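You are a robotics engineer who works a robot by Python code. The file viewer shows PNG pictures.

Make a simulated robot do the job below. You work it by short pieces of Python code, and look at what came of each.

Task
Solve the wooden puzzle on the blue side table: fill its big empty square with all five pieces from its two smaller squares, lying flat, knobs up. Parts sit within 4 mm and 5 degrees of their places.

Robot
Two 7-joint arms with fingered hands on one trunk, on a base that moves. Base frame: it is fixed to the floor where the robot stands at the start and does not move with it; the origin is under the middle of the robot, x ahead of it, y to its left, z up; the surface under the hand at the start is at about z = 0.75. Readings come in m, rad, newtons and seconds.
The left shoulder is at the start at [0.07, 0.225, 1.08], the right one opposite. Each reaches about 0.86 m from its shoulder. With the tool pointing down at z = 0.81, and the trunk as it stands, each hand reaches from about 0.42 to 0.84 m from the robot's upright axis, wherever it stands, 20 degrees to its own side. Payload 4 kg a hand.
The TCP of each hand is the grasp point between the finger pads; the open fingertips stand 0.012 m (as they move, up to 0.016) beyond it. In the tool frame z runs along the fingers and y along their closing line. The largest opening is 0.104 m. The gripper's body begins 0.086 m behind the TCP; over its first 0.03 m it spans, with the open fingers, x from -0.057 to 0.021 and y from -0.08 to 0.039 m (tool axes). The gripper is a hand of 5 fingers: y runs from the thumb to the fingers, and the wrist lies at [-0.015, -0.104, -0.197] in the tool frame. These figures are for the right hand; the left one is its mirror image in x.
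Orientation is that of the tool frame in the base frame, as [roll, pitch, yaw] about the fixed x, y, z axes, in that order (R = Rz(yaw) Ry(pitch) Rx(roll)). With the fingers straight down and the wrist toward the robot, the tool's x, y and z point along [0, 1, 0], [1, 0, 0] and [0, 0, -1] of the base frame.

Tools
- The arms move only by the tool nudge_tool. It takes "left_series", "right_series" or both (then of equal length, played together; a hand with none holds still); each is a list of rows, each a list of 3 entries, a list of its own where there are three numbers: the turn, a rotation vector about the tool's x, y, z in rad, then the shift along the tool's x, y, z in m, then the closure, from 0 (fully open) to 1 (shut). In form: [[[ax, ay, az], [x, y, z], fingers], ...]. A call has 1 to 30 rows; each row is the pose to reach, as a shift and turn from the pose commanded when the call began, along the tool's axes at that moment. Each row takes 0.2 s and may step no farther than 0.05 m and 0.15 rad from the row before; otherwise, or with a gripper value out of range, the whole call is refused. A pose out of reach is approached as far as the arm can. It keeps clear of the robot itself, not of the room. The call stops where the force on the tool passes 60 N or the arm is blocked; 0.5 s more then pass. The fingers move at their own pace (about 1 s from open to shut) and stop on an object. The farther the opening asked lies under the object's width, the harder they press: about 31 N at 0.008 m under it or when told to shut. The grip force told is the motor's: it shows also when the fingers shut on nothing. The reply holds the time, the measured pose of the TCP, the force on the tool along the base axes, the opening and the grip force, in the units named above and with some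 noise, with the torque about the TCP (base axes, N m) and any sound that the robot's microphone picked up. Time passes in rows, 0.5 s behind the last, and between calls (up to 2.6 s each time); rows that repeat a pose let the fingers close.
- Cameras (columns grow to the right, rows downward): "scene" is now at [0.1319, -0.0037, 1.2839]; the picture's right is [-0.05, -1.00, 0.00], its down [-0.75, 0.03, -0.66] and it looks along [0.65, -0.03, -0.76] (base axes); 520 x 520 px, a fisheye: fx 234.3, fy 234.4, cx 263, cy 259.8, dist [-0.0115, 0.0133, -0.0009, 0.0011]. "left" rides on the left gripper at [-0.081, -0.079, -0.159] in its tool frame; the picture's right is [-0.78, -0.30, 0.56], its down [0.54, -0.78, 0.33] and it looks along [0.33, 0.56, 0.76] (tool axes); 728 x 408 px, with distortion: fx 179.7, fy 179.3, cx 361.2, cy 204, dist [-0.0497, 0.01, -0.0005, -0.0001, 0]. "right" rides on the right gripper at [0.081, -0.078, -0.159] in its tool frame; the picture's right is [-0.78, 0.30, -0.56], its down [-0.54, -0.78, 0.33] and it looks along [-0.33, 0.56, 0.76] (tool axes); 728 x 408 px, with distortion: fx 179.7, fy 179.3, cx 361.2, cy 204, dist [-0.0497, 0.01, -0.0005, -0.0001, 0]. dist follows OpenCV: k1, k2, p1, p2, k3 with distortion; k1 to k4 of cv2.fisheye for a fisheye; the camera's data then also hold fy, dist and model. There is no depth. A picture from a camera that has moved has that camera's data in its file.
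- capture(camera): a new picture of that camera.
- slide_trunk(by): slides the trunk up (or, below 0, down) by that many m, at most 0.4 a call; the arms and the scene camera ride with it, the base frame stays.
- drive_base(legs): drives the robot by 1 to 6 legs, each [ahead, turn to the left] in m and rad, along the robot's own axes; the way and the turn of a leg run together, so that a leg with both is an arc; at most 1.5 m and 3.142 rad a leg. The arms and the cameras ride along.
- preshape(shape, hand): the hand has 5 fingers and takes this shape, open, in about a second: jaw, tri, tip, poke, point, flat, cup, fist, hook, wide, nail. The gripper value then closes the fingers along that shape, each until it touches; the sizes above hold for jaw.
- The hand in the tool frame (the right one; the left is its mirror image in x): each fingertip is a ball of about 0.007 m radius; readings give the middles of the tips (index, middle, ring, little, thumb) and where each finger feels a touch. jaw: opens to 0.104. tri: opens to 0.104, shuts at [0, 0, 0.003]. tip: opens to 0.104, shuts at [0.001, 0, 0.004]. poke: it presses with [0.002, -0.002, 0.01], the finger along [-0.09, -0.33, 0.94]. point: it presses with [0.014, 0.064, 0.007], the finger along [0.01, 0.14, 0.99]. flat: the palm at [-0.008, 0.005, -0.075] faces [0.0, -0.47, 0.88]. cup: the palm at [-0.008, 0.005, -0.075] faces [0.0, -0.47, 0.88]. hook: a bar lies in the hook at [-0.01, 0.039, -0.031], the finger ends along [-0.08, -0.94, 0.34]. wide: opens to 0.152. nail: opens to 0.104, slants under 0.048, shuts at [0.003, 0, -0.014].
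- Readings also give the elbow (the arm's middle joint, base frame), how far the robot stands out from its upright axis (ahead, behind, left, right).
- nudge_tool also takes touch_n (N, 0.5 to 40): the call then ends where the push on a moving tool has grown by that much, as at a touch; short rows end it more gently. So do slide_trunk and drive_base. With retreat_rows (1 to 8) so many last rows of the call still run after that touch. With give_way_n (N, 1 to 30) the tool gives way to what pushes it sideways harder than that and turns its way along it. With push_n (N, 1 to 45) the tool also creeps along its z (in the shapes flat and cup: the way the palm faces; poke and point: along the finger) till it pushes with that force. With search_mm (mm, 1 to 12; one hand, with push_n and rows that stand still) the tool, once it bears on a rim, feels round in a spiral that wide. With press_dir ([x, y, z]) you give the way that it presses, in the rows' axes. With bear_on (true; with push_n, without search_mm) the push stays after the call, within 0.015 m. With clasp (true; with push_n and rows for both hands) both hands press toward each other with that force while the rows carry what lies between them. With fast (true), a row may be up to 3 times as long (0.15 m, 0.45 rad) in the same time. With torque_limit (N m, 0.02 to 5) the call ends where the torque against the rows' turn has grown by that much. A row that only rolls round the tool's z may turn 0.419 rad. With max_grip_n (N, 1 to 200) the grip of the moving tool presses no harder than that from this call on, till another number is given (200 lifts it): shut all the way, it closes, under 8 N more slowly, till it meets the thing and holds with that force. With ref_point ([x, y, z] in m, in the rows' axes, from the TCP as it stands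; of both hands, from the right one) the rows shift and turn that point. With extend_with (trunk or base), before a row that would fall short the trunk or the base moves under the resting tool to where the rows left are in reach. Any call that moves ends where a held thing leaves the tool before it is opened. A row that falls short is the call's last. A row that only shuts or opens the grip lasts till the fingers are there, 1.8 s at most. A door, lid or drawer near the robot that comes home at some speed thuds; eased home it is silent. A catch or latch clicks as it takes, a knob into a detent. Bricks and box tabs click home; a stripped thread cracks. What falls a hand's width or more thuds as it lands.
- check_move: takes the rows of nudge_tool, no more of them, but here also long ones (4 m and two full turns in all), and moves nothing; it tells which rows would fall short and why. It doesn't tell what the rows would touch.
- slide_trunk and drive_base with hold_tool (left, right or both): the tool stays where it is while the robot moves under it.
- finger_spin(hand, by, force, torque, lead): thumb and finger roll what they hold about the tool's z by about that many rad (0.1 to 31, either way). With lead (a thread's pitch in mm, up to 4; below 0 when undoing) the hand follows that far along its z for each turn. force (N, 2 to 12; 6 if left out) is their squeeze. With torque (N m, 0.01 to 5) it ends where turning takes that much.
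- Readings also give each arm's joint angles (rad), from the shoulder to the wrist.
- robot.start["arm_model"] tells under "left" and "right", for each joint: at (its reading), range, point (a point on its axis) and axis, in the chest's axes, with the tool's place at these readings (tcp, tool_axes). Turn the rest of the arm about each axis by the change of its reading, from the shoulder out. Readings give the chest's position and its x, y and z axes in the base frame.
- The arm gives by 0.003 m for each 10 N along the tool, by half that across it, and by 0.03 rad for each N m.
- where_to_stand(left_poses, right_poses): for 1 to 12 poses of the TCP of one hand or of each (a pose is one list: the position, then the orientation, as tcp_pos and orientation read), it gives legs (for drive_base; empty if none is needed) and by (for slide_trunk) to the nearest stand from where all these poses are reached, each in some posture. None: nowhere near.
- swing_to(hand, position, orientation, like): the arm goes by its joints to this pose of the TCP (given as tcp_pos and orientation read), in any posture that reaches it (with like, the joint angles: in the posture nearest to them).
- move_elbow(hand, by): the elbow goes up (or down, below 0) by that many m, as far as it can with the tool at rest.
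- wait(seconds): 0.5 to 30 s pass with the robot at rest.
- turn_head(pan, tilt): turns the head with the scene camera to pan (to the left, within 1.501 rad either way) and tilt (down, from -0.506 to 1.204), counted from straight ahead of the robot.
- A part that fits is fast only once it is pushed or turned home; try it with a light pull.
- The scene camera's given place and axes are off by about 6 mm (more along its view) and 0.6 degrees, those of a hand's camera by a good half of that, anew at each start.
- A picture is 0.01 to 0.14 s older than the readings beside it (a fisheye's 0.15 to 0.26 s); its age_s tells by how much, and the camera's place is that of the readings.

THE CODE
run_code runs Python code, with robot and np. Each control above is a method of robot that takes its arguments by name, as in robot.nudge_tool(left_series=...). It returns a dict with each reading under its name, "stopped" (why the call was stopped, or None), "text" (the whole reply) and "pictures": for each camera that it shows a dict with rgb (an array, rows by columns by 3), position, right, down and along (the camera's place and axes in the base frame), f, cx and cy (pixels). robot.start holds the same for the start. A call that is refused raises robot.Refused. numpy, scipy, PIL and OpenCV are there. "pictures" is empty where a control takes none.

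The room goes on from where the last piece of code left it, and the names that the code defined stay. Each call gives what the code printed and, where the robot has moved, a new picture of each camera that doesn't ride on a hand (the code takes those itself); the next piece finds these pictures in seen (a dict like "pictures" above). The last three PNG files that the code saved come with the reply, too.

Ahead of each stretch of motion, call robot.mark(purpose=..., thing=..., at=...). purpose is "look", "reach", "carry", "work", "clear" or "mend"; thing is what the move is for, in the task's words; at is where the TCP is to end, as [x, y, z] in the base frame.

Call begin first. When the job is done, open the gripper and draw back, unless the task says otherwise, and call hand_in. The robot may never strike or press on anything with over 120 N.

Request:
begin()

```text
The code runs in /workdir/runs/start0.
t: 0.0
left_tcp_pos: [0.4791, 0.1794, 1.0215]
left_orientation: [-3.14, 0.0, 1.573]
left_wrist_force: [0.6, -0.4, 0.2]
left_moment: [0.02, 0.0, 0.0]
left_grip_width: 0.1038
left_gripper_force: 0.1
left_shape: jaw
left_fingertips: [[-0.0062, 0.0583, 0.0028], [0.0109, 0.0596, 0.0032], [0.029, 0.0603, -0.0001], [0.0431, 0.0567, -0.0193], [-0.0001, -0.0589, 0.0012]]
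left_joint angles: [1.3, 0.717, -0.728, 2.166, 1.072, -2.011, 1.045]
left_elbow: [0.3222, 0.4315, 1.0289]
right_tcp_pos: [0.5545, -0.2558, 1.0704]
right_orientation: [3.14, 0.001, 1.571]
right_wrist_force: [-0.2, 0.2, 0.0]
right_moment: [0.02, 0.0, 0.0]
right_grip_width: 0.1038
right_gripper_force: 0.0
right_shape: jaw
right_fingertips: [[0.0058, 0.0577, 0.0028], [-0.011, 0.0586, 0.0041], [-0.0278, 0.0591, 0.0002], [-0.0434, 0.0569, -0.0186], [-0.0004, -0.0588, 0.0023]]
right_joint angles: [1.529, 0.867, -0.894, 1.812, -1.962, 1.775, -2.386]
right_elbow: [0.2975, -0.4681, 1.0818]
trunk travel left (down, up): [-0.575, 0.365]
robot x, y, heading: [0.0049, -0.0032, -0.001]
stands out: [0.631, 0.27, 0.51, 0.547]
chest position: [0.0002, -0.0006, 1.0809]
chest axes: [[1.0, 0.0, -0.0002], [0.0, 1.0, 0.0], [0.0002, 0.0, 1.0]]
head pan, tilt: [-0.045, 0.857]
at 0 s; pictures: scene
```

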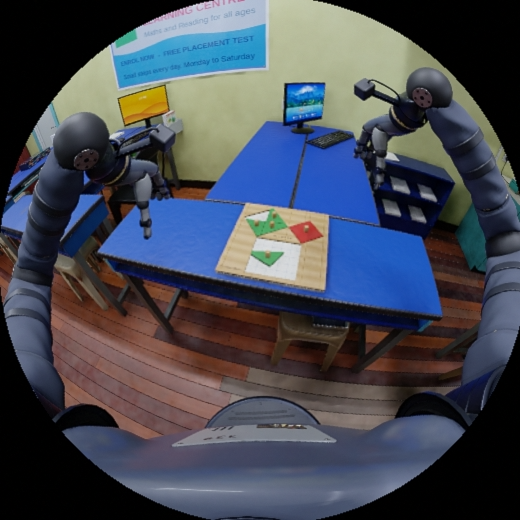

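```python
from PIL import Image
import cv2, json
print({k:v for k,v in robot.start.items() if k not in('pictures','text')})
p=robot.start['pictures']['scene']
print({k:v for k,v in p.items() if k!='rgb'})
im=Image.fromarray(p['rgb'])
im.crop((200,185,350,305)).resize((1200,960),Image.LANCZOS).save('s0.png')
L=robot.capture(camera='left'); R=robot.capture(camera='right')
print(L.keys())
for n,r in (('left',L),('right',R)):
    q=r['pictures'][n]
    print({k:v for k,v in q.items() if k!='rgb'})
    Image.fromarray(q['rgb']).resize((1456,816),Image.LANCZOS).save(n+'0.png')
```

```text
{'stopped': None, 't': 0.0, 'left_tcp_pos': [0.4791, 0.1794, 1.0215], 'left_orientation': [-3.14, 0.0, 1.573], 'left_wrist_force': [0.6, -0.4, 0.2], 'left_moment': [0.02, 0.0, 0.0], 'left_grip_width': 0.1038, 'left_gripper_force': 0.1, 'left_shape': 'jaw', 'left_fingertips': [[-0.0062, 0.0583, 0.0028], [0.0109, 0.0596, 0.0032], [0.029, 0.0603, -0.0001], [0.0431, 0.0567, -0.0193], [-0.0001, -0.0589, 0.0012]], 'left_joint angles': [1.3, 0.717, -0.728, 2.166, 1.072, -2.011, 1.045], 'left_elbow': [0.3222, 0.4315, 1.0289], 'right_tcp_pos': [0.5545, -0.2558, 1.0704], 'right_orientation': [3.14, 0.001, 1.571], 'right_wrist_force': [-0.2, 0.2, 0.0], 'right_moment': [0.02, 0.0, 0.0], 'right_grip_width': 0.1038, 'right_gripper_force': 0.0, 'right_shape': 'jaw', 'right_fingertips': [[0.0058, 0.0577, 0.0028], [-0.011, 0.0586, 0.0041], [-0.0278, 0.0591, 0.0002], [-0.0434, 0.0569, -0.0186], [-0.0004, -0.0588, 0.0023]], 'right_joint angles': [1.529, 0.867, -0.894, 1.812, -1.962, 1.775, -2.386], 'right_elbow': [0.2975, -0.4681, 1.0818], 'trunk travel left (down, up)': [-0.575, 0.365], 'robot x, y, heading': [0.0049, -0.0032, -0.001], 'stands out': [0.631, 0.27, 0.51, 0.547], 'chest position': [0.0002, -0.0006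, 1.0809], 'chest axes': [[1.0, 0.0, -0.0002], [0.0, 1.0, 0.0], [0.0002, 0.0, 1.0]], 'head pan, tilt': [-0.045, 0.857], 'arm_model': {'left': {'at': [1.30044, 0.71785, -0.72693, 2.16595, 1.07111, -2.0101, 1.04632], 'range': [[-1.15192, 2.96706], [-0.40143, 2.56563], [-2.56563, 2.56563], [0.03491, 2.51327], [-2.86234, 2.86234], [-2.00713, 2.00713], [-3.00197, 3.00197]], 'point': [[0.0698, 0.155, 0.0001], [0.0698, 0.225, 0.0001], [0.1417, 0.2901, -0.0198], [0.3217, 0.4321, -0.0542], [0.3514, 0.3597, 0.01], [0.3739, 0.1946, 0.139], [0.407, 0.1946, 0.0951]], 'axis': [[0.0, -1.0, 0.0], [0.267, 0.0, 0.9637], [-0.7258, -0.6578, 0.2011], [0.2962, -0.5628, -0.7717], [-0.1071, 0.7833, -0.6123], [-0.6912, -0.5014, -0.5205], [-0.6013, -0.0005, 0.799]], 'slides': [False, False, False, False, False, False, False], 'tcp': [0.4783, 0.1796, -0.0583], 'tool_axes': [[-0.0009, 1.0, 0.0], [1.0, 0.0009, -0.0006], [-0.0006, 0.0, -1.0]]}, 'right': {'at': [1.52873, 0.86708, -0.89274, 1.81218, -1.96123, 1.77465, -2.38621], 'range': [[-1.15192, 2.96706], [-0.40143, 2.56563], [-2.56563, 2.56563], [0.03491, 2.51327], [-2.86234, 2.86234], [-2.00713, 2.00713], [-3.00197, 3.00197]], 'point': [[0.0698, -0.155, 0.0001], [0.0698, -0.225, 0.0001], [0.1338, -0.3005, -0.0026], [0.2955, -0.4665, 0.0032], [0.3554, -0.4123, 0.0642], [0.4496, -0.2707, 0.1887], [0.4827, -0.2707, 0.1448]], 'axis': [[0.0, -1.0, 0.0], [-0.0418, 0.0, -0.9991], [0.6464, -0.7625, -0.0271], [-0.4452, -0.4058, 0.7982], [0.447, 0.6716, 0.5908], [-0.548, 0.7277, -0.4126], [0.6019, 0.0004, -0.7986]], 'slides': [False, False, False, False, False, False, False], 'tcp': [0.5541, -0.2556, -0.0085], 'tool_axes': [[-0.0006, 1.0, 0.0001], [1.0, 0.0006, 0.0001], [0.0001, 0.0001, -1.0]]}}}
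{'position': array([ 0.1319, -0.0037,  1.2839]), 'right': array([-0.0454, -0.999 ,  0.    ]), 'down': array([-0.7547,  0.0343, -0.6552]), 'along': array([ 0.6545, -0.0297, -0.7554]), 'f': 234.3, 'cx': 263.0, 'cy': 259.8, 'fy': 234.4, 'dist': array([-0.0115,  0.0133, -0.0009,  0.0011]), 'model': 'fisheye', 'age_s': 0.192}
dict_keys(['stopped', 'text', 'taken', 'pictures'])
{'position': array([0.3999, 0.0981, 1.1793]), 'right': array([-0.2971, -0.7757, -0.5568]), 'down': array([-0.7772,  0.5352, -0.3309]), 'along': array([ 0.5547,  0.3344, -0.7619]), 'f': 179.7, 'cx': 361.2, 'cy': 204.0, 'fy': 179.3, 'dist': array([-0.0497,  0.01  , -0.0005, -0.0001,  0.    ]), 'model': 'radial', 'age_s': 0.026}
{'position': array([ 0.4761, -0.1746,  1.2302]), 'right': array([ 0.2974, -0.7759,  0.5563]), 'down': array([-0.7768, -0.5354, -0.3315]), 'along': array([ 0.5551, -0.3336, -0.762 ]), 'f': 179.7, 'cx': 361.2, 'cy': 204.0, 'fy': 179.3, 'dist': array([-0.0497,  0.01  , -0.0005, -0.0001,  0.    ]), 'model': 'radial', 'age_s': 0.032}
at 0 s; pictures: s0.png, left0.png, right0.png
```

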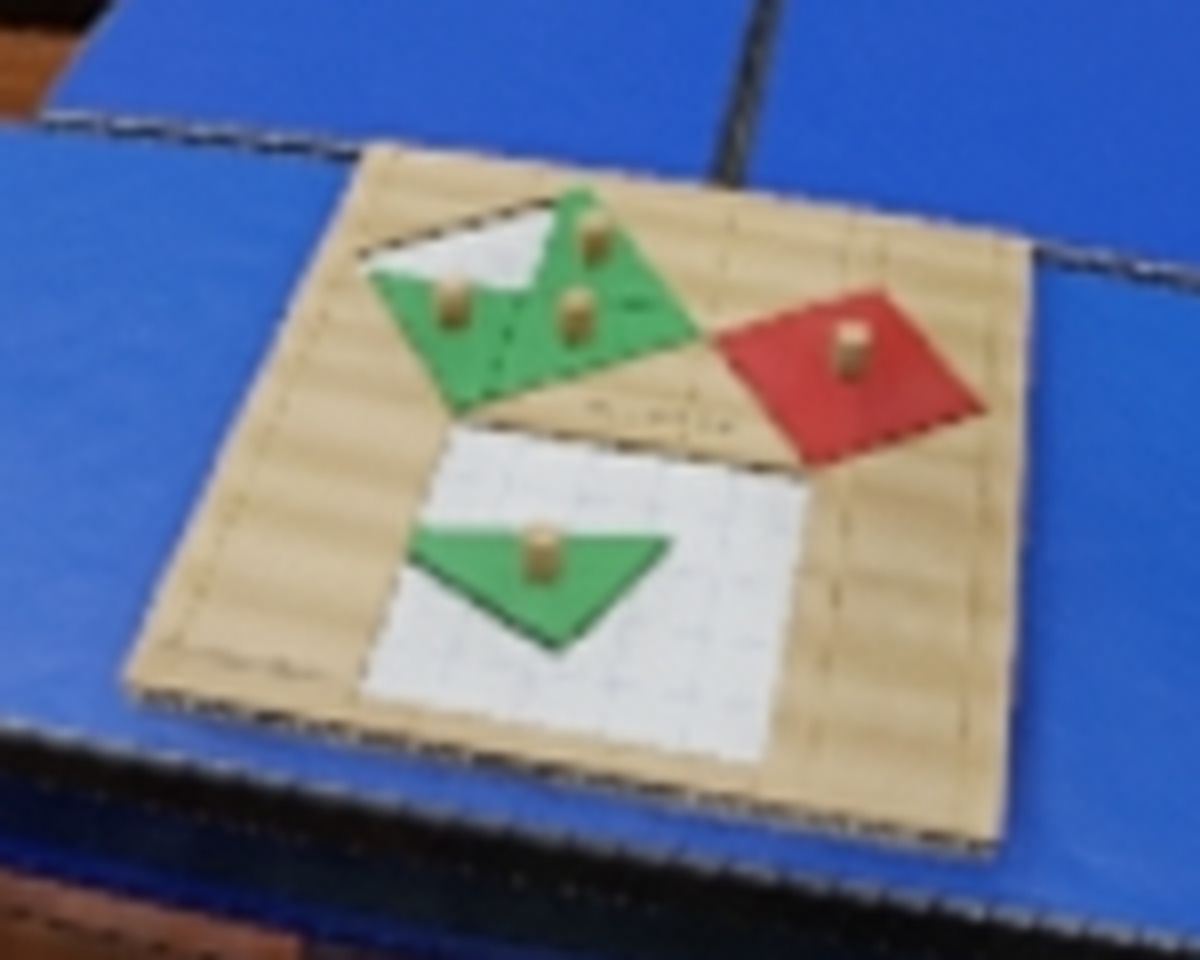

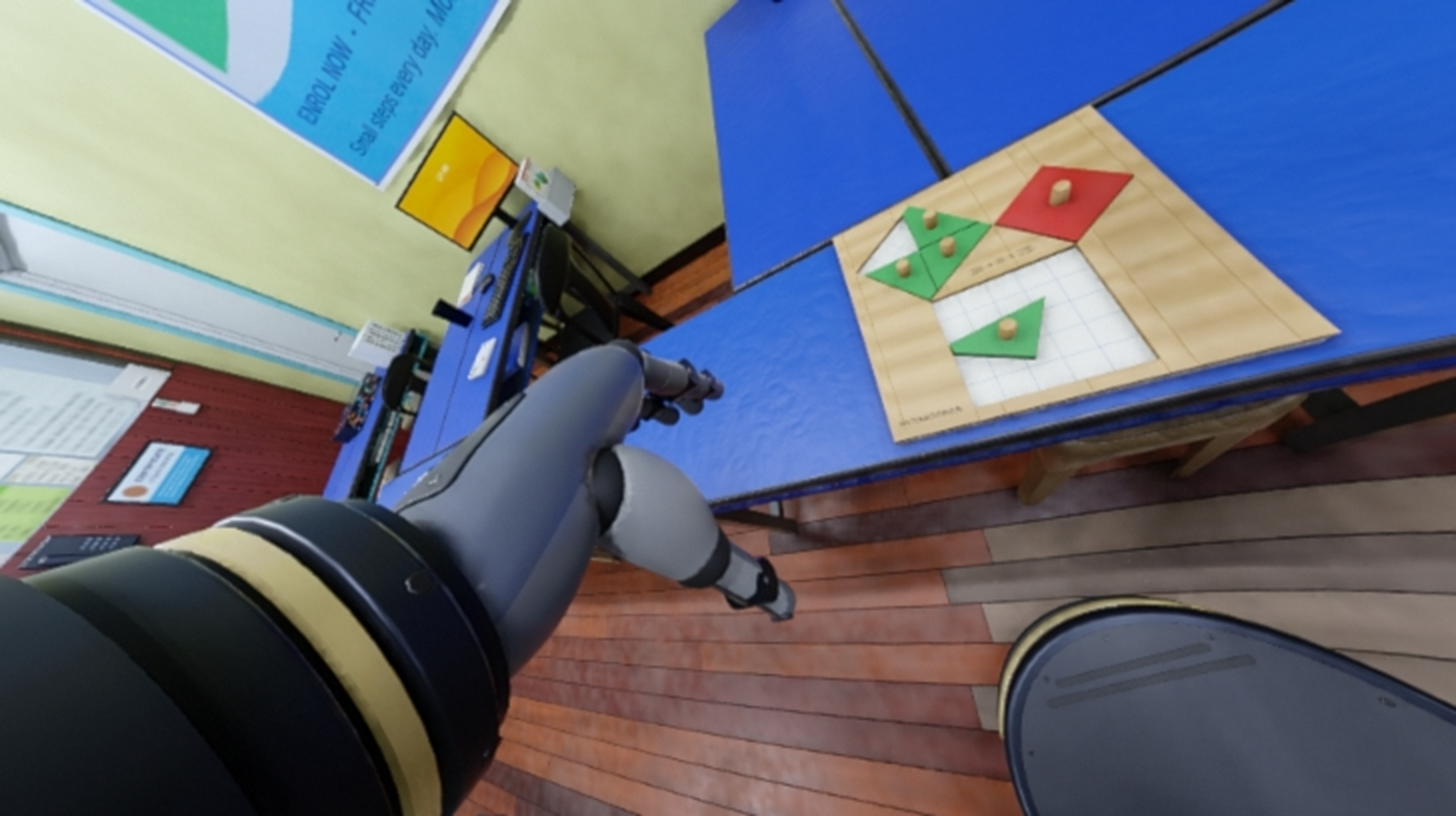

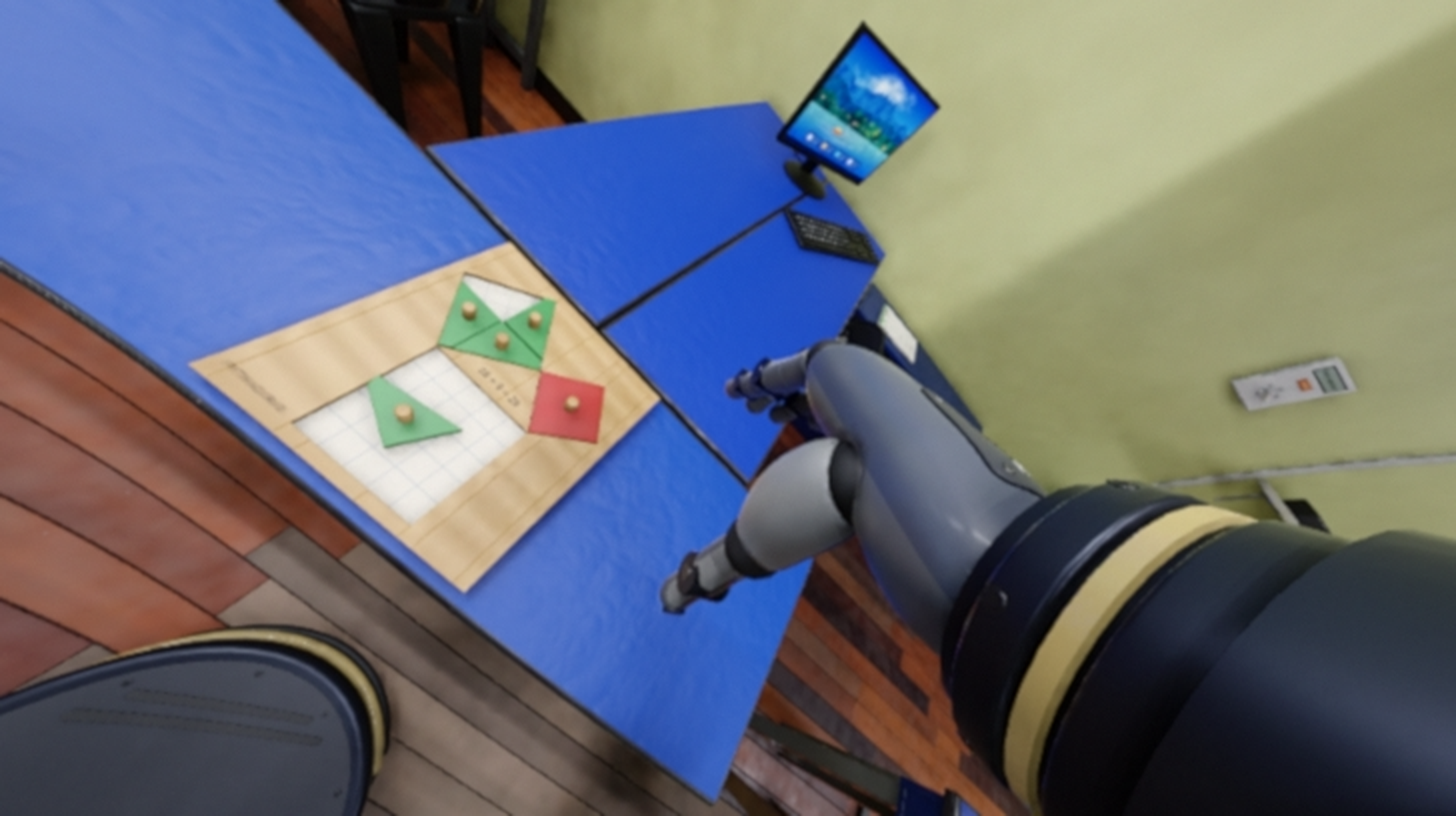

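```python
from scipy.spatial.transform import Rotation as Rot
from scipy.optimize import least_squares
def cap(n,k=4):
    ps=[robot.capture(camera=n)['pictures'][n] for _ in range(k)]
    p=dict(ps[-1]); p['rgb']=np.mean([q['rgb'].astype(np.float32) for q in ps],axis=0)
    for key in ('position','right','down','along'):
        p[key]=np.mean([np.array(q[key]) for q in ps],axis=0)
    p['name']=n
    return p
def camR(p):
    M=np.stack([p['right'],p['down'],p['along']],1)
    u,s,vt=np.linalg.svd(M); return u@vt
def proj(p,X):
    X=np.asarray(X,float); sh=X.shape[:-1]
    c=(X.reshape(-1,3)-p['position'])@camR(p)
    d=p['dist']
    if p['model']=='fisheye':
        r=np.hypot(c[:,0],c[:,1]); th=np.arctan2(r,c[:,2])
        td=th*(1+d[0]*th**2+d[1]*th**4+d[2]*th**6+d[3]*th**8)
        x=c[:,0]/np.maximum(r,1e-12)*td; y=c[:,1]/np.maximum(r,1e-12)*td
    else:
        a=c[:,0]/c[:,2]; b=c[:,1]/c[:,2]; r2=a*a+b*b
        k=1+d[0]*r2+d[1]*r2**2+d[4]*r2**3
        x=a*k+2*d[2]*a*b+d[3]*(r2+2*a*a); y=b*k+d[2]*(r2+2*b*b)+2*d[3]*a*b
    return np.stack([p['f']*x+p['cx'],p['fy']*y+p['cy']],1).reshape(sh+(2,))
def ray(p,uv):
    uv=np.asarray(uv,float).reshape(-1,1,2)
    K=np.array([[p['f'],0,p['cx']],[0,p['fy'],p['cy']],[0,0,1]])
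    if p['model']=='fisheye': n=cv2.fisheye.undistortPoints(uv,K,np.array(p['dist'],float))
    else: n=cv2.undistortPointsIter(uv,K,np.array(p['dist'],float),None,None,(3,100,1e-10))
    n=n.reshape(-1,2); d=np.c_[n,np.ones(len(n))]@camR(p).T
    return d/np.linalg.norm(d,axis=1,keepdims=True)
def onz(p,uv,z):
    d=ray(p,uv); t=(z-p['position'][2])/d[:,2]
    return p['position']+d*t[:,None]
def top(p,z,x0=0.42,x1=0.88,y0=-0.30,y1=0.16,res=0.0004):
    xs=np.arange(x1,x0,-res); ys=np.arange(y1,y0,-res)
    X,Y=np.meshgrid(xs,ys,indexing='ij')
    uv=proj(p,np.stack([X,Y,np.full_like(X,z)],-1)).astype(np.float32)
    return np.clip(cv2.remap(p['rgb'].astype(np.float32),uv[...,0],uv[...,1],cv2.INTER_CUBIC),0,255).astype(np.uint8)
S0=cap('scene',8);L0=cap('left',8);R0=cap('right',8)
for n,p in (('s',S0),('l',L0),('r',R0)):
    Image.fromarray(top(p,0.762)).save(f't{n}.png')
```

```text
at 0 s; pictures: ts.png, tl.png, tr.png
```

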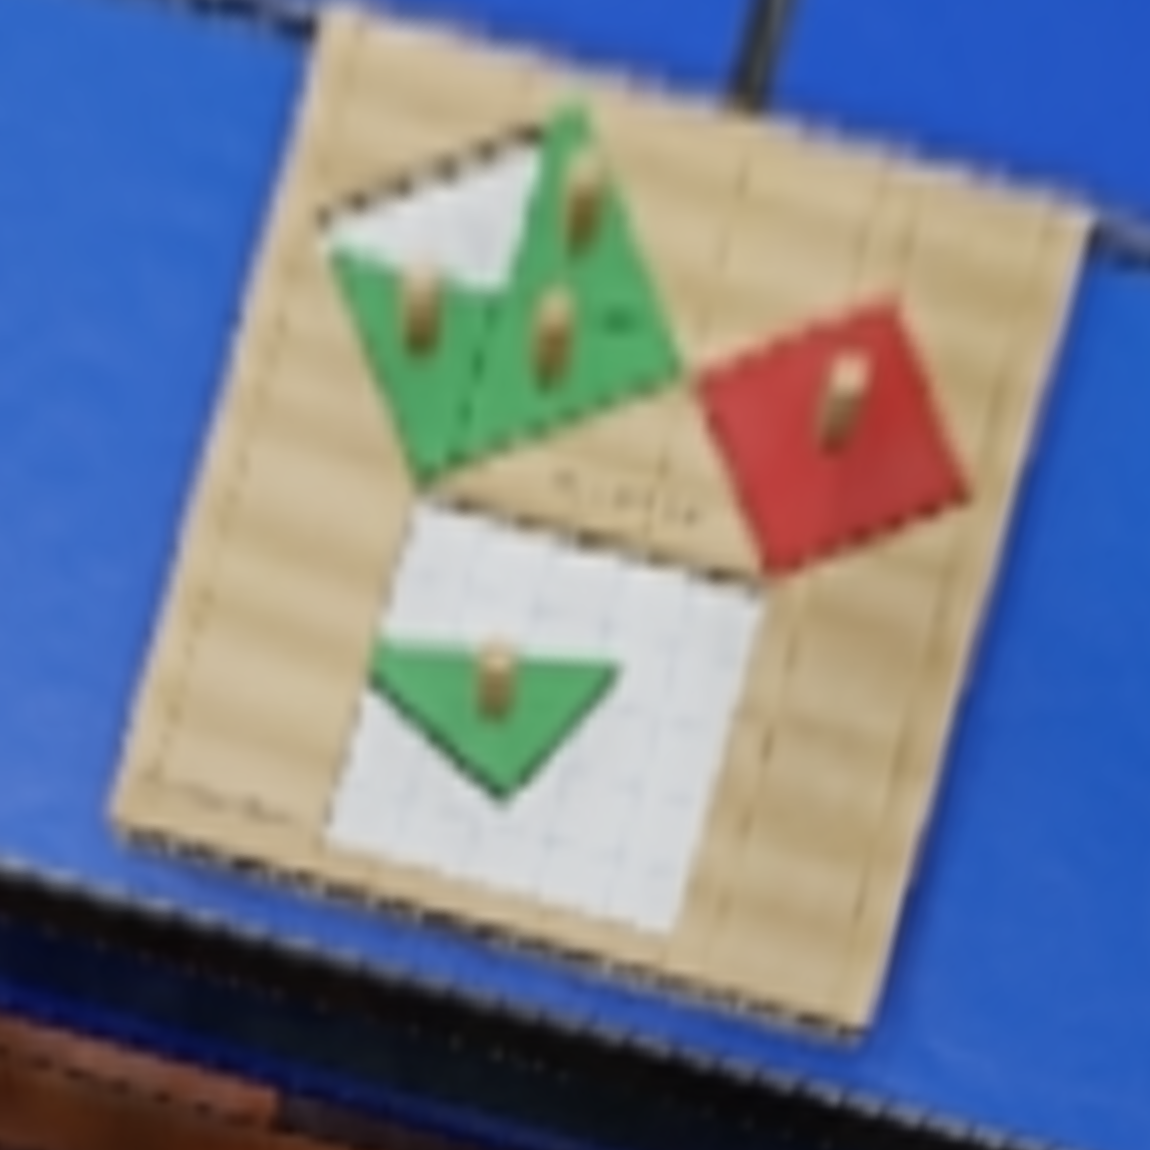

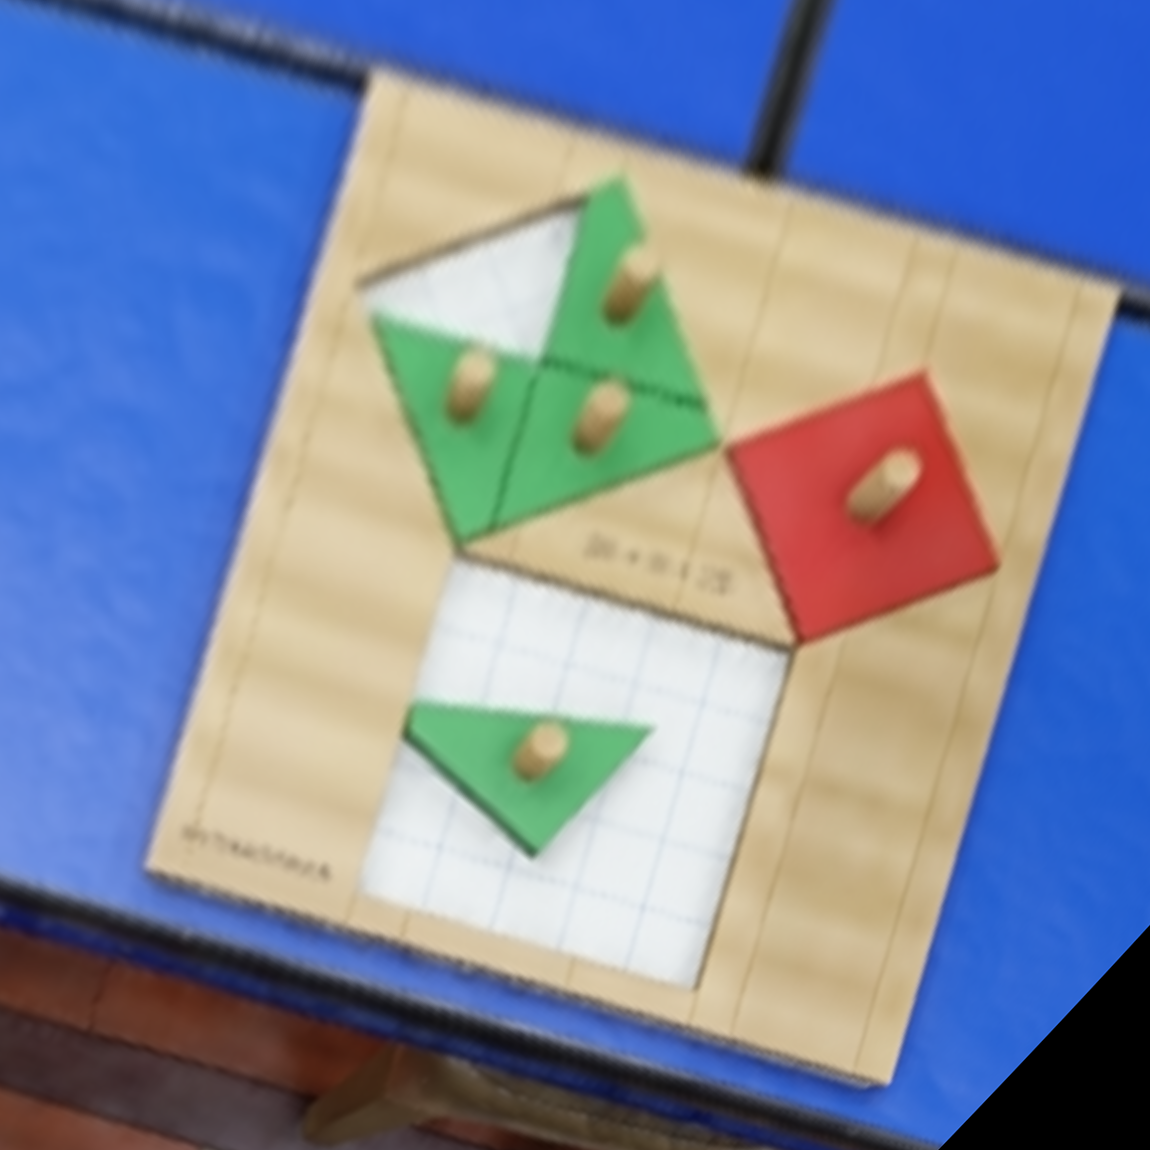

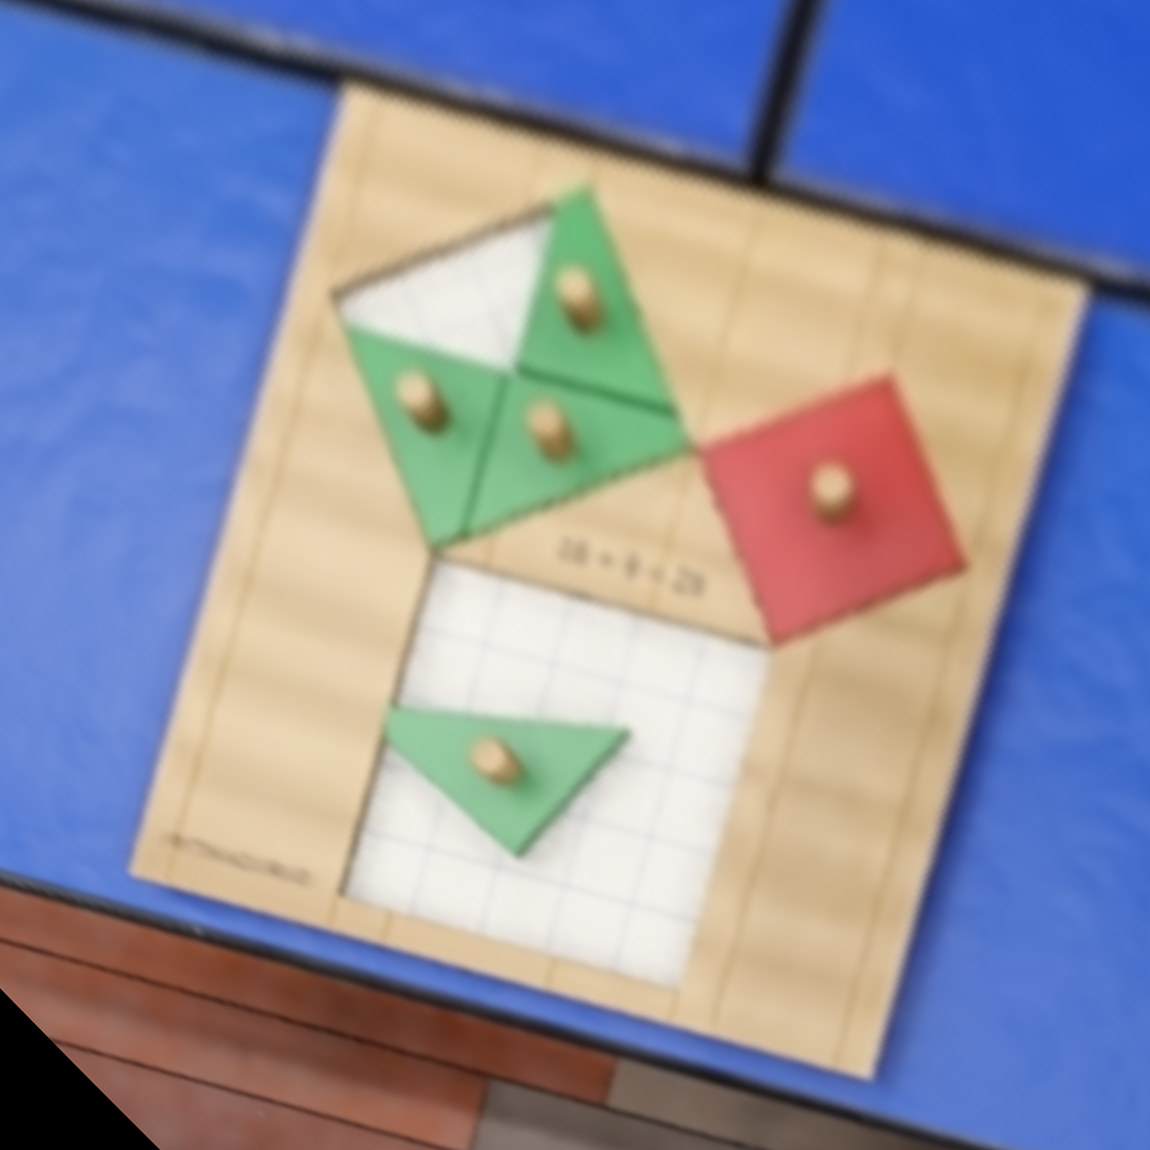

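```python
def crop(p,box,s=8,name=None):
    x0,y0,x1,y1=box
    a=np.clip(p['rgb'][y0:y1,x0:x1],0,255).astype(np.uint8)
    im=Image.fromarray(a).resize(((x1-x0)*s,(y1-y0)*s),Image.BICUBIC)
    if name: im.save(name)
    return im
crop(L0,(420,70,590,215),8,'a.png'); crop(R0,(135,125,315,270),8,'b.png')
def t2w(px,z=0.762): 
    px=np.array(px,float); return np.c_[0.88-px[:,1]*0.0004,0.16-px[:,0]*0.0004,np.full(len(px),z)]
def tri(obs):
    A=np.zeros((3,3));b=np.zeros(3)
    for p,uv in obs:
        d=ray(p,uv)[0];M=np.eye(3)-np.outer(d,d);A+=M;b+=M@p['position']
    X=np.linalg.solve(A,b)
    return X,[np.linalg.norm(np.cross(X-p['position'],ray(p,uv)[0])) for p,uv in obs]
pl=[(457,550),(796,646),(695,990),(358,890),(358,283),(623,174),(722,443),(926,369),(1000,567),(375,68),(1120,290),(888,1083),(146,868),(549,742),(903,467),(477,366),(612,396),(640,264),(535,850),(653,728),(412,702)]
pr=[(433,552),(773,647),(678,990),(341,893),(332,294),(588,183),(694,447),(890,372),(968,568),(345,82),(1090,288),(872,1078),(130,872),(490,757),(831,484),(415,387),(545,417),(574,284),(518,853),(630,732),(390,706)]
nm='bNW bNE bSE bSW gW gN gE rN rE oNW oNE oSE oSW kS kR kSW kSE kNE sC sE sW'.split()
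P0={}
for n,a,b in zip(nm,t2w(pl),t2w(pr)):
    X,e=tri([(L0,proj(L0,a)),(R0,proj(R0,b))]);P0[n]=X;print(n,X.round(4),np.round(e,4))
import os; print(os.cpu_count())
try:
    import numba; print('numba')
except Exception as e: print(e)
```

```text
bNW [ 0.6526 -0.0185  0.776 ] [0.0011 0.0011]
bNE [ 0.616  -0.1503  0.775 ] [0.0012 0.0012]
bSE [ 0.4829 -0.1128  0.7717] [0.0009 0.0009]
bSW [0.5213 0.019  0.7725] [0.0005 0.0005]
gW [0.7522 0.02   0.7786] [0. 0.]
gN [ 0.7913 -0.0799  0.7826] [0.0008 0.0008]
gE [ 0.6923 -0.12    0.7781] [0.0011 0.0011]
rN [ 0.7184 -0.1956  0.7821] [0.0017 0.0017]
rE [ 0.6444 -0.2257  0.7796] [0.0017 0.0017]
oNW [0.8321 0.014  0.781 ] [0. 0.]
oNE [ 0.7521 -0.2728  0.7787] [0.0022 0.0022]
oSE [ 0.4476 -0.189   0.7701] [0.0018 0.0018]
oSW [0.5297 0.1016 0.7724] [0.0003 0.0003]
kS [ 0.569  -0.0465  0.7963] [0.0008 0.0008]
kR [ 0.6673 -0.173   0.8012] [0.0014 0.0014]
kSW [ 0.7051 -0.0194  0.7985] [0.0006 0.0006]
kSE [ 0.6929 -0.0679  0.8004] [0.0008 0.0008]
kNE [ 0.742  -0.0785  0.7996] [0.001 0.001]
sC [ 0.537  -0.0502  0.7723] [0.0004 0.0004]
sE [ 0.5833 -0.0946  0.7755] [0.0007 0.0007]
sW [ 0.5935 -0.0014  0.7753] [0.0006 0.0006]
2
No module named 'numba'
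at 0 s; pictures: a.png, b.png
```

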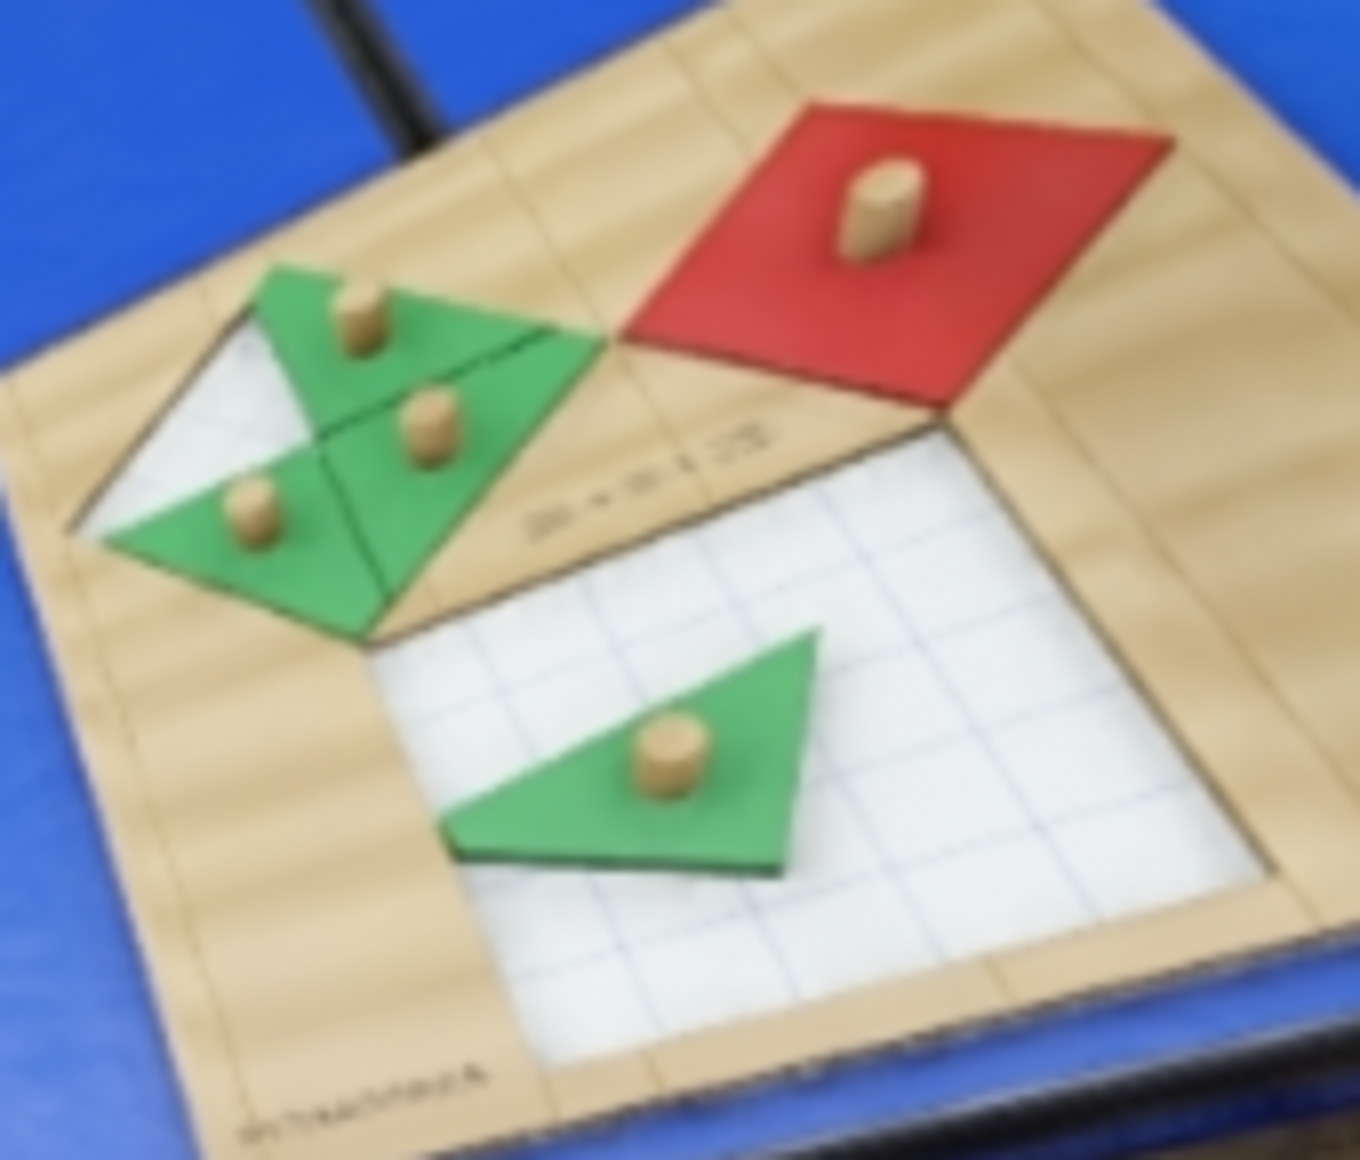

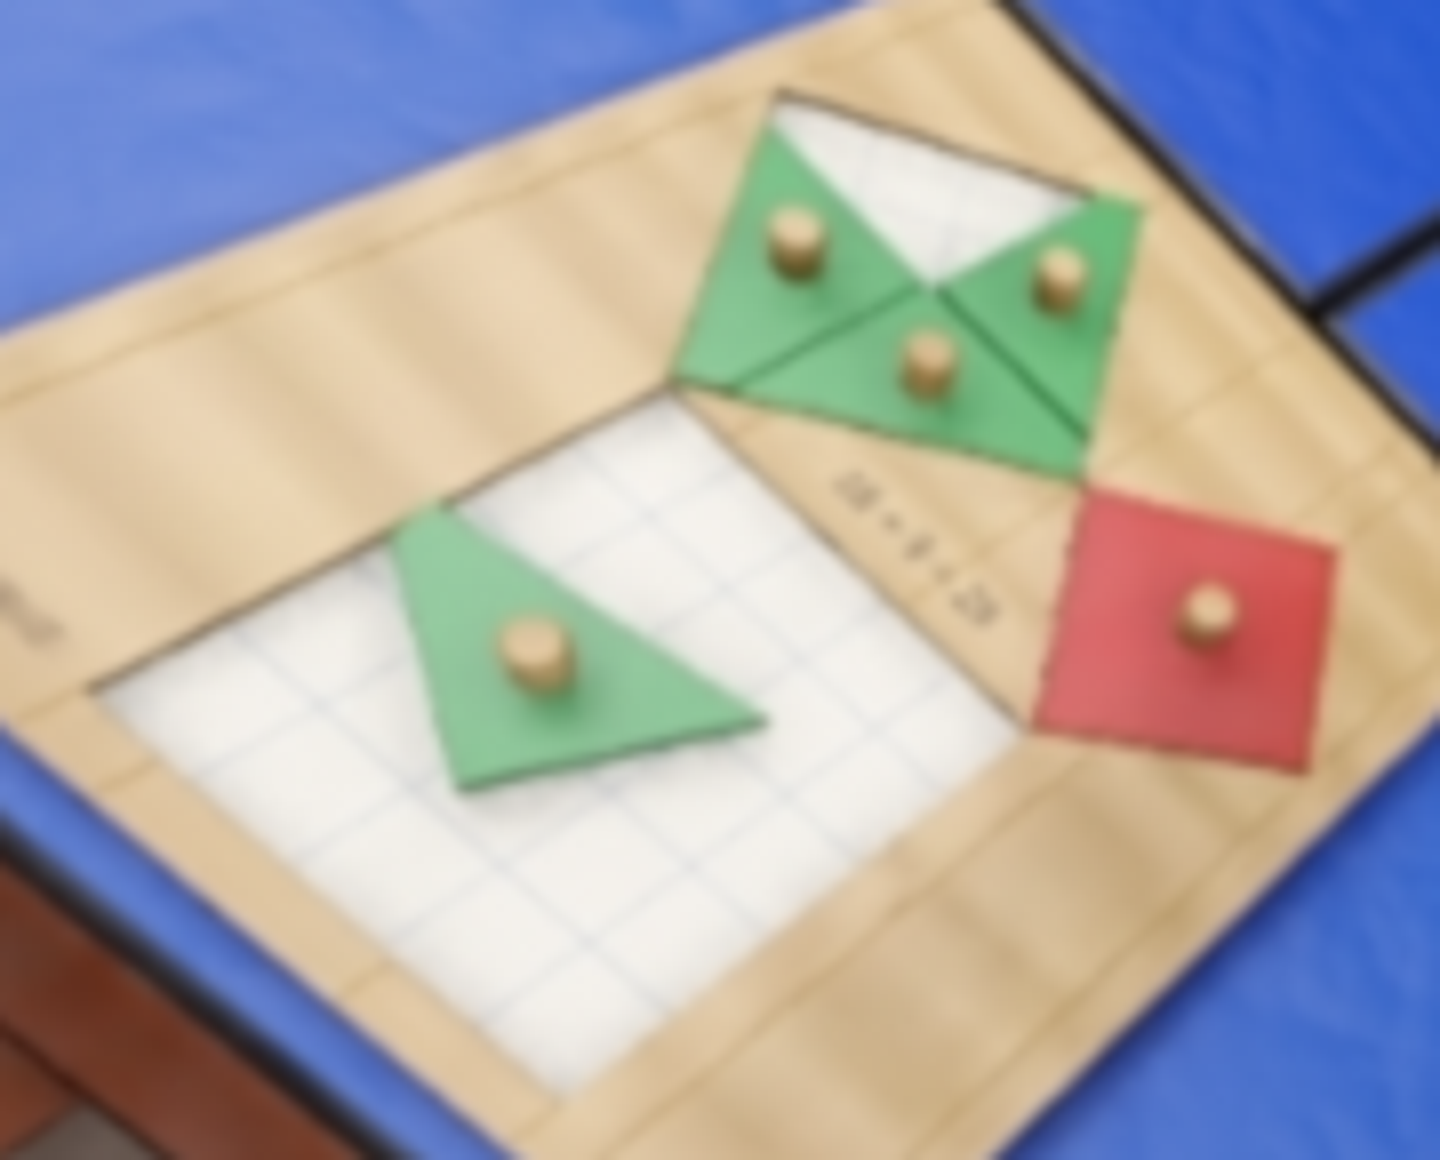

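```python
def Rd(yaw_deg): return Rot.from_euler('xyz',[np.pi,0,np.radians(yaw_deg)])
class St: pass
st=St()
st.p=np.array(robot.start['right_tcp_pos']); st.R=Rd(90); st.g=0.0; st.last=robot.start
def mkrows(way):
    rows=[]
    for p,Rr,g in way:
        rows.append([list(map(float,(st.R.inv()*Rr).as_rotvec())),list(map(float,st.R.inv().apply(np.array(p)-st.p))),float(g)])
    return rows
def show(r):
    for k in ('stopped','t','right_tcp_pos','right_orientation','right_wrist_force','right_moment','right_grip_width','right_gripper_force','right_fingertips','right_joint angles','right_elbow','robot x, y, heading','chest position'):
        if k in r: print(k,r[k])
    for k in r:
        if 'touch' in k or 'sound' in k or 'heard' in k: print(k,r[k])
for tgt,yaw in (([0.569,-0.0465,0.79],75),([0.515,-0.095,0.79],104),([0.742,-0.0785,0.79],90),([0.54,-0.01,0.79],90),([0.667,-0.173,0.79],90)):
    r=robot.check_move(right_series=mkrows([(tgt,Rd(yaw),0.6)])); print(r['text'])
robot.mark(purpose='reach',thing='green piece lying askew in the big square',at=[0.569,-0.0465,0.79])
r=robot.preshape(shape='tri',hand='right'); print(r['text'])
```

```text
every row is in reach
right fingertips at the last pose, as now bent (base frame): [[0.626, -0.055, 0.788], [0.623, -0.072, 0.787], [0.618, -0.089, 0.791], [0.613, -0.103, 0.81], [0.512, -0.031, 0.789]]
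every row is in reach
right fingertips at the last pose, as now bent (base frame): [[0.569, -0.075, 0.788], [0.575, -0.091, 0.787], [0.579, -0.108, 0.791], [0.58, -0.123, 0.81], [0.457, -0.109, 0.789]]
every row is in reach
right fingertips at the last pose, as now bent (base frame): [[0.8, -0.072, 0.788], [0.801, -0.089, 0.787], [0.801, -0.106, 0.791], [0.799, -0.121, 0.81], [0.683, -0.078, 0.789]]
every row is in reach
right fingertips at the last pose, as now bent (base frame): [[0.598, -0.004, 0.788], [0.599, -0.021, 0.787], [0.599, -0.038, 0.791], [0.597, -0.053, 0.81], [0.481, -0.01, 0.789]]
every row is in reach
right fingertips at the last pose, as now bent (base frame): [[0.725, -0.167, 0.788], [0.726, -0.184, 0.787], [0.726, -0.201, 0.791], [0.724, -0.216, 0.81], [0.608, -0.173, 0.789]]
t: 0.9
left_tcp_pos: [0.4791, 0.1794, 1.0216]
left_orientation: [-3.14, 0.0, 1.573]
left_wrist_force: [0.4, 0.0, 0.5]
left_moment: [0.01, -0.02, -0.02]
left_grip_width: 0.1038
left_gripper_force: 0.0
left_shape: jaw
left_fingertips: [[-0.0062, 0.0583, 0.0028], [0.0109, 0.0596, 0.0032], [0.029, 0.0603, -0.0001], [0.0431, 0.0567, -0.0193], [-0.0001, -0.0589, 0.0012]]
left_joint angles: [1.3, 0.717, -0.728, 2.166, 1.072, -2.011, 1.045]
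left_elbow: [0.3222, 0.4315, 1.0289]
right_tcp_pos: [0.5544, -0.2557, 1.0704]
right_orientation: [3.14, 0.001, 1.571]
right_wrist_force: [0.1, -0.1, 1.0]
right_moment: [0.01, -0.02, 0.0]
right_grip_width: 0.1022
right_gripper_force: 0.0
right_shape: tri
right_fingertips: [[0.0089, 0.0578, 0.0028], [-0.0094, 0.0591, 0.0038], [-0.0251, -0.0083, -0.0518], [-0.0368, -0.0089, -0.0546], [-0.0004, -0.0588, 0.0023]]
right_joint angles: [1.529, 0.867, -0.894, 1.812, -1.962, 1.775, -2.386]
right_elbow: [0.2975, -0.4681, 1.0818]
trunk travel left (down, up): [-0.575, 0.365]
robot x, y, heading: [0.0049, -0.0032, -0.001]
stands out: [0.63, 0.27, 0.51, 0.547]
chest position: [0.0002, -0.0006, 1.0809]
chest axes: [[1.0, 0.0, -0.0001], [0.0, 1.0, 0.0], [0.0001, 0.0, 1.0]]
head pan, tilt: [-0.045, 0.857]
at 1 s; pictures: scene
```

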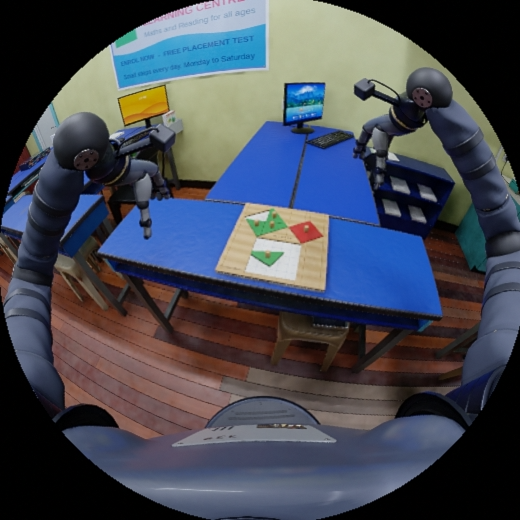

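```python
from scipy.spatial.transform import Slerp
def bez(ctrl,t):
    c=[np.array(q,float) for q in ctrl]
    while len(c)>1: c=[a*(1-t)+b*t for a,b in zip(c[:-1],c[1:])]
    return c[0]
def path(ctrl,R1,g1,vmax=0.04,nmin=3,g_from=0.0,g_to=0.8,r_from=0.0,r_to=1.0):
    ctrl=[st.p]+list(ctrl)
    ts=np.linspace(0,1,400); pts=np.array([bez(ctrl,t) for t in ts])
    s=np.r_[0,np.cumsum(np.linalg.norm(np.diff(pts,axis=0),axis=1))]
    ang=(st.R.inv()*R1).magnitude()
    n=int(max(nmin,np.ceil(1.57*s[-1]/vmax),np.ceil(1.57*ang/(r_to-r_from)/0.12)))
    sl=Slerp([0,1],Rot.concatenate([st.R,R1])); way=[]
    for i in range(1,n+1):
        f=0.5-0.5*np.cos(np.pi*i/n)
        p=np.array([np.interp(f*s[-1],s,pts[:,k]) for k in range(3)]) if s[-1]>0 else st.p
        g=st.g+(g1-st.g)*np.clip((i/n-g_from)/(g_to-g_from),0,1)
        way.append((p,sl(float(np.clip((f-r_from)/(r_to-r_from),0,1))),g))
    return way
def meas(r): return np.array(r['right_tcp_pos']),Rot.from_euler('xyz',r['right_orientation'])
LOG=[]
def go(way,quiet=False,**kw):
    r=robot.nudge_tool(right_series=mkrows(way),**kw)
    st.last=r; LOG.append(r)
    if r['stopped'] is None and 'push_n' not in kw and 'give_way_n' not in kw:
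        st.p=np.array(way[-1][0],float); st.R=way[-1][1]
    else:
        st.p,st.R=meas(r)
    st.g=way[-1][2]
    if not quiet: show(r); print('cmd',st.p.round(4),np.degrees(st.R.as_euler('xyz')).round(2))
    return r
print(robot.check_move(right_series=mkrows([([0.515,-0.095,0.79],Rd(119),0.6)]))['text'])
w=path([[0.565,-0.10,1.0],[0.569,-0.0465,0.93],[0.569,-0.0465,0.85]],Rd(90),0.62)
print(len(w),robot.check_move(right_series=mkrows(w))['text'])
r=go(w)
R1=cap('right',8); R1['read']=r
print(robot.capture(camera='right')['text'])
Image.fromarray(R1['rgb'].astype(np.uint8)).resize((1456,816),Image.BICUBIC).save('a.png')
Image.fromarray(top(R1,0.775)).save('b.png')
```

```text
every row is in reach
right fingertips at the last pose, as now bent (base frame): [[0.561, -0.059, 0.788], [0.571, -0.074, 0.787], [0.52, -0.121, 0.842], [0.525, -0.132, 0.846], [0.463, -0.123, 0.789]]
13 every row is in reach
right fingertips at the last pose, as now bent (base frame): [[0.627, -0.037, 0.848], [0.628, -0.055, 0.847], [0.561, -0.071, 0.902], [0.56, -0.083, 0.906], [0.51, -0.046, 0.849]]
stopped None
t 3.9
right_tcp_pos [0.568, -0.0461, 0.8515]
right_orientation [3.14, 0.001, 1.571]
right_wrist_force [1.4, 0.2, -0.3]
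right_moment [-0.03, -0.05, -0.01]
right_grip_width 0.0397
right_gripper_force 0.0
right_fingertips [[0.0094, 0.0264, 0.0042], [-0.0096, 0.0273, 0.004], [-0.025, -0.0068, -0.0551], [-0.0361, -0.0081, -0.0621], [-0.0002, -0.028, 0.0031]]
right_joint angles [1.237, 0.438, -1.264, 1.806, -2.449, 1.585, -1.923]
right_elbow [0.3638, -0.3527, 0.9854]
robot x, y, heading [0.0049, -0.0032, -0.001]
chest position [0.0002, -0.0005, 1.0809]
cmd [ 0.569  -0.0465  0.85  ] [180.   0.  90.]
taken
at 4 s; pictures: scene, a.png, b.png
```

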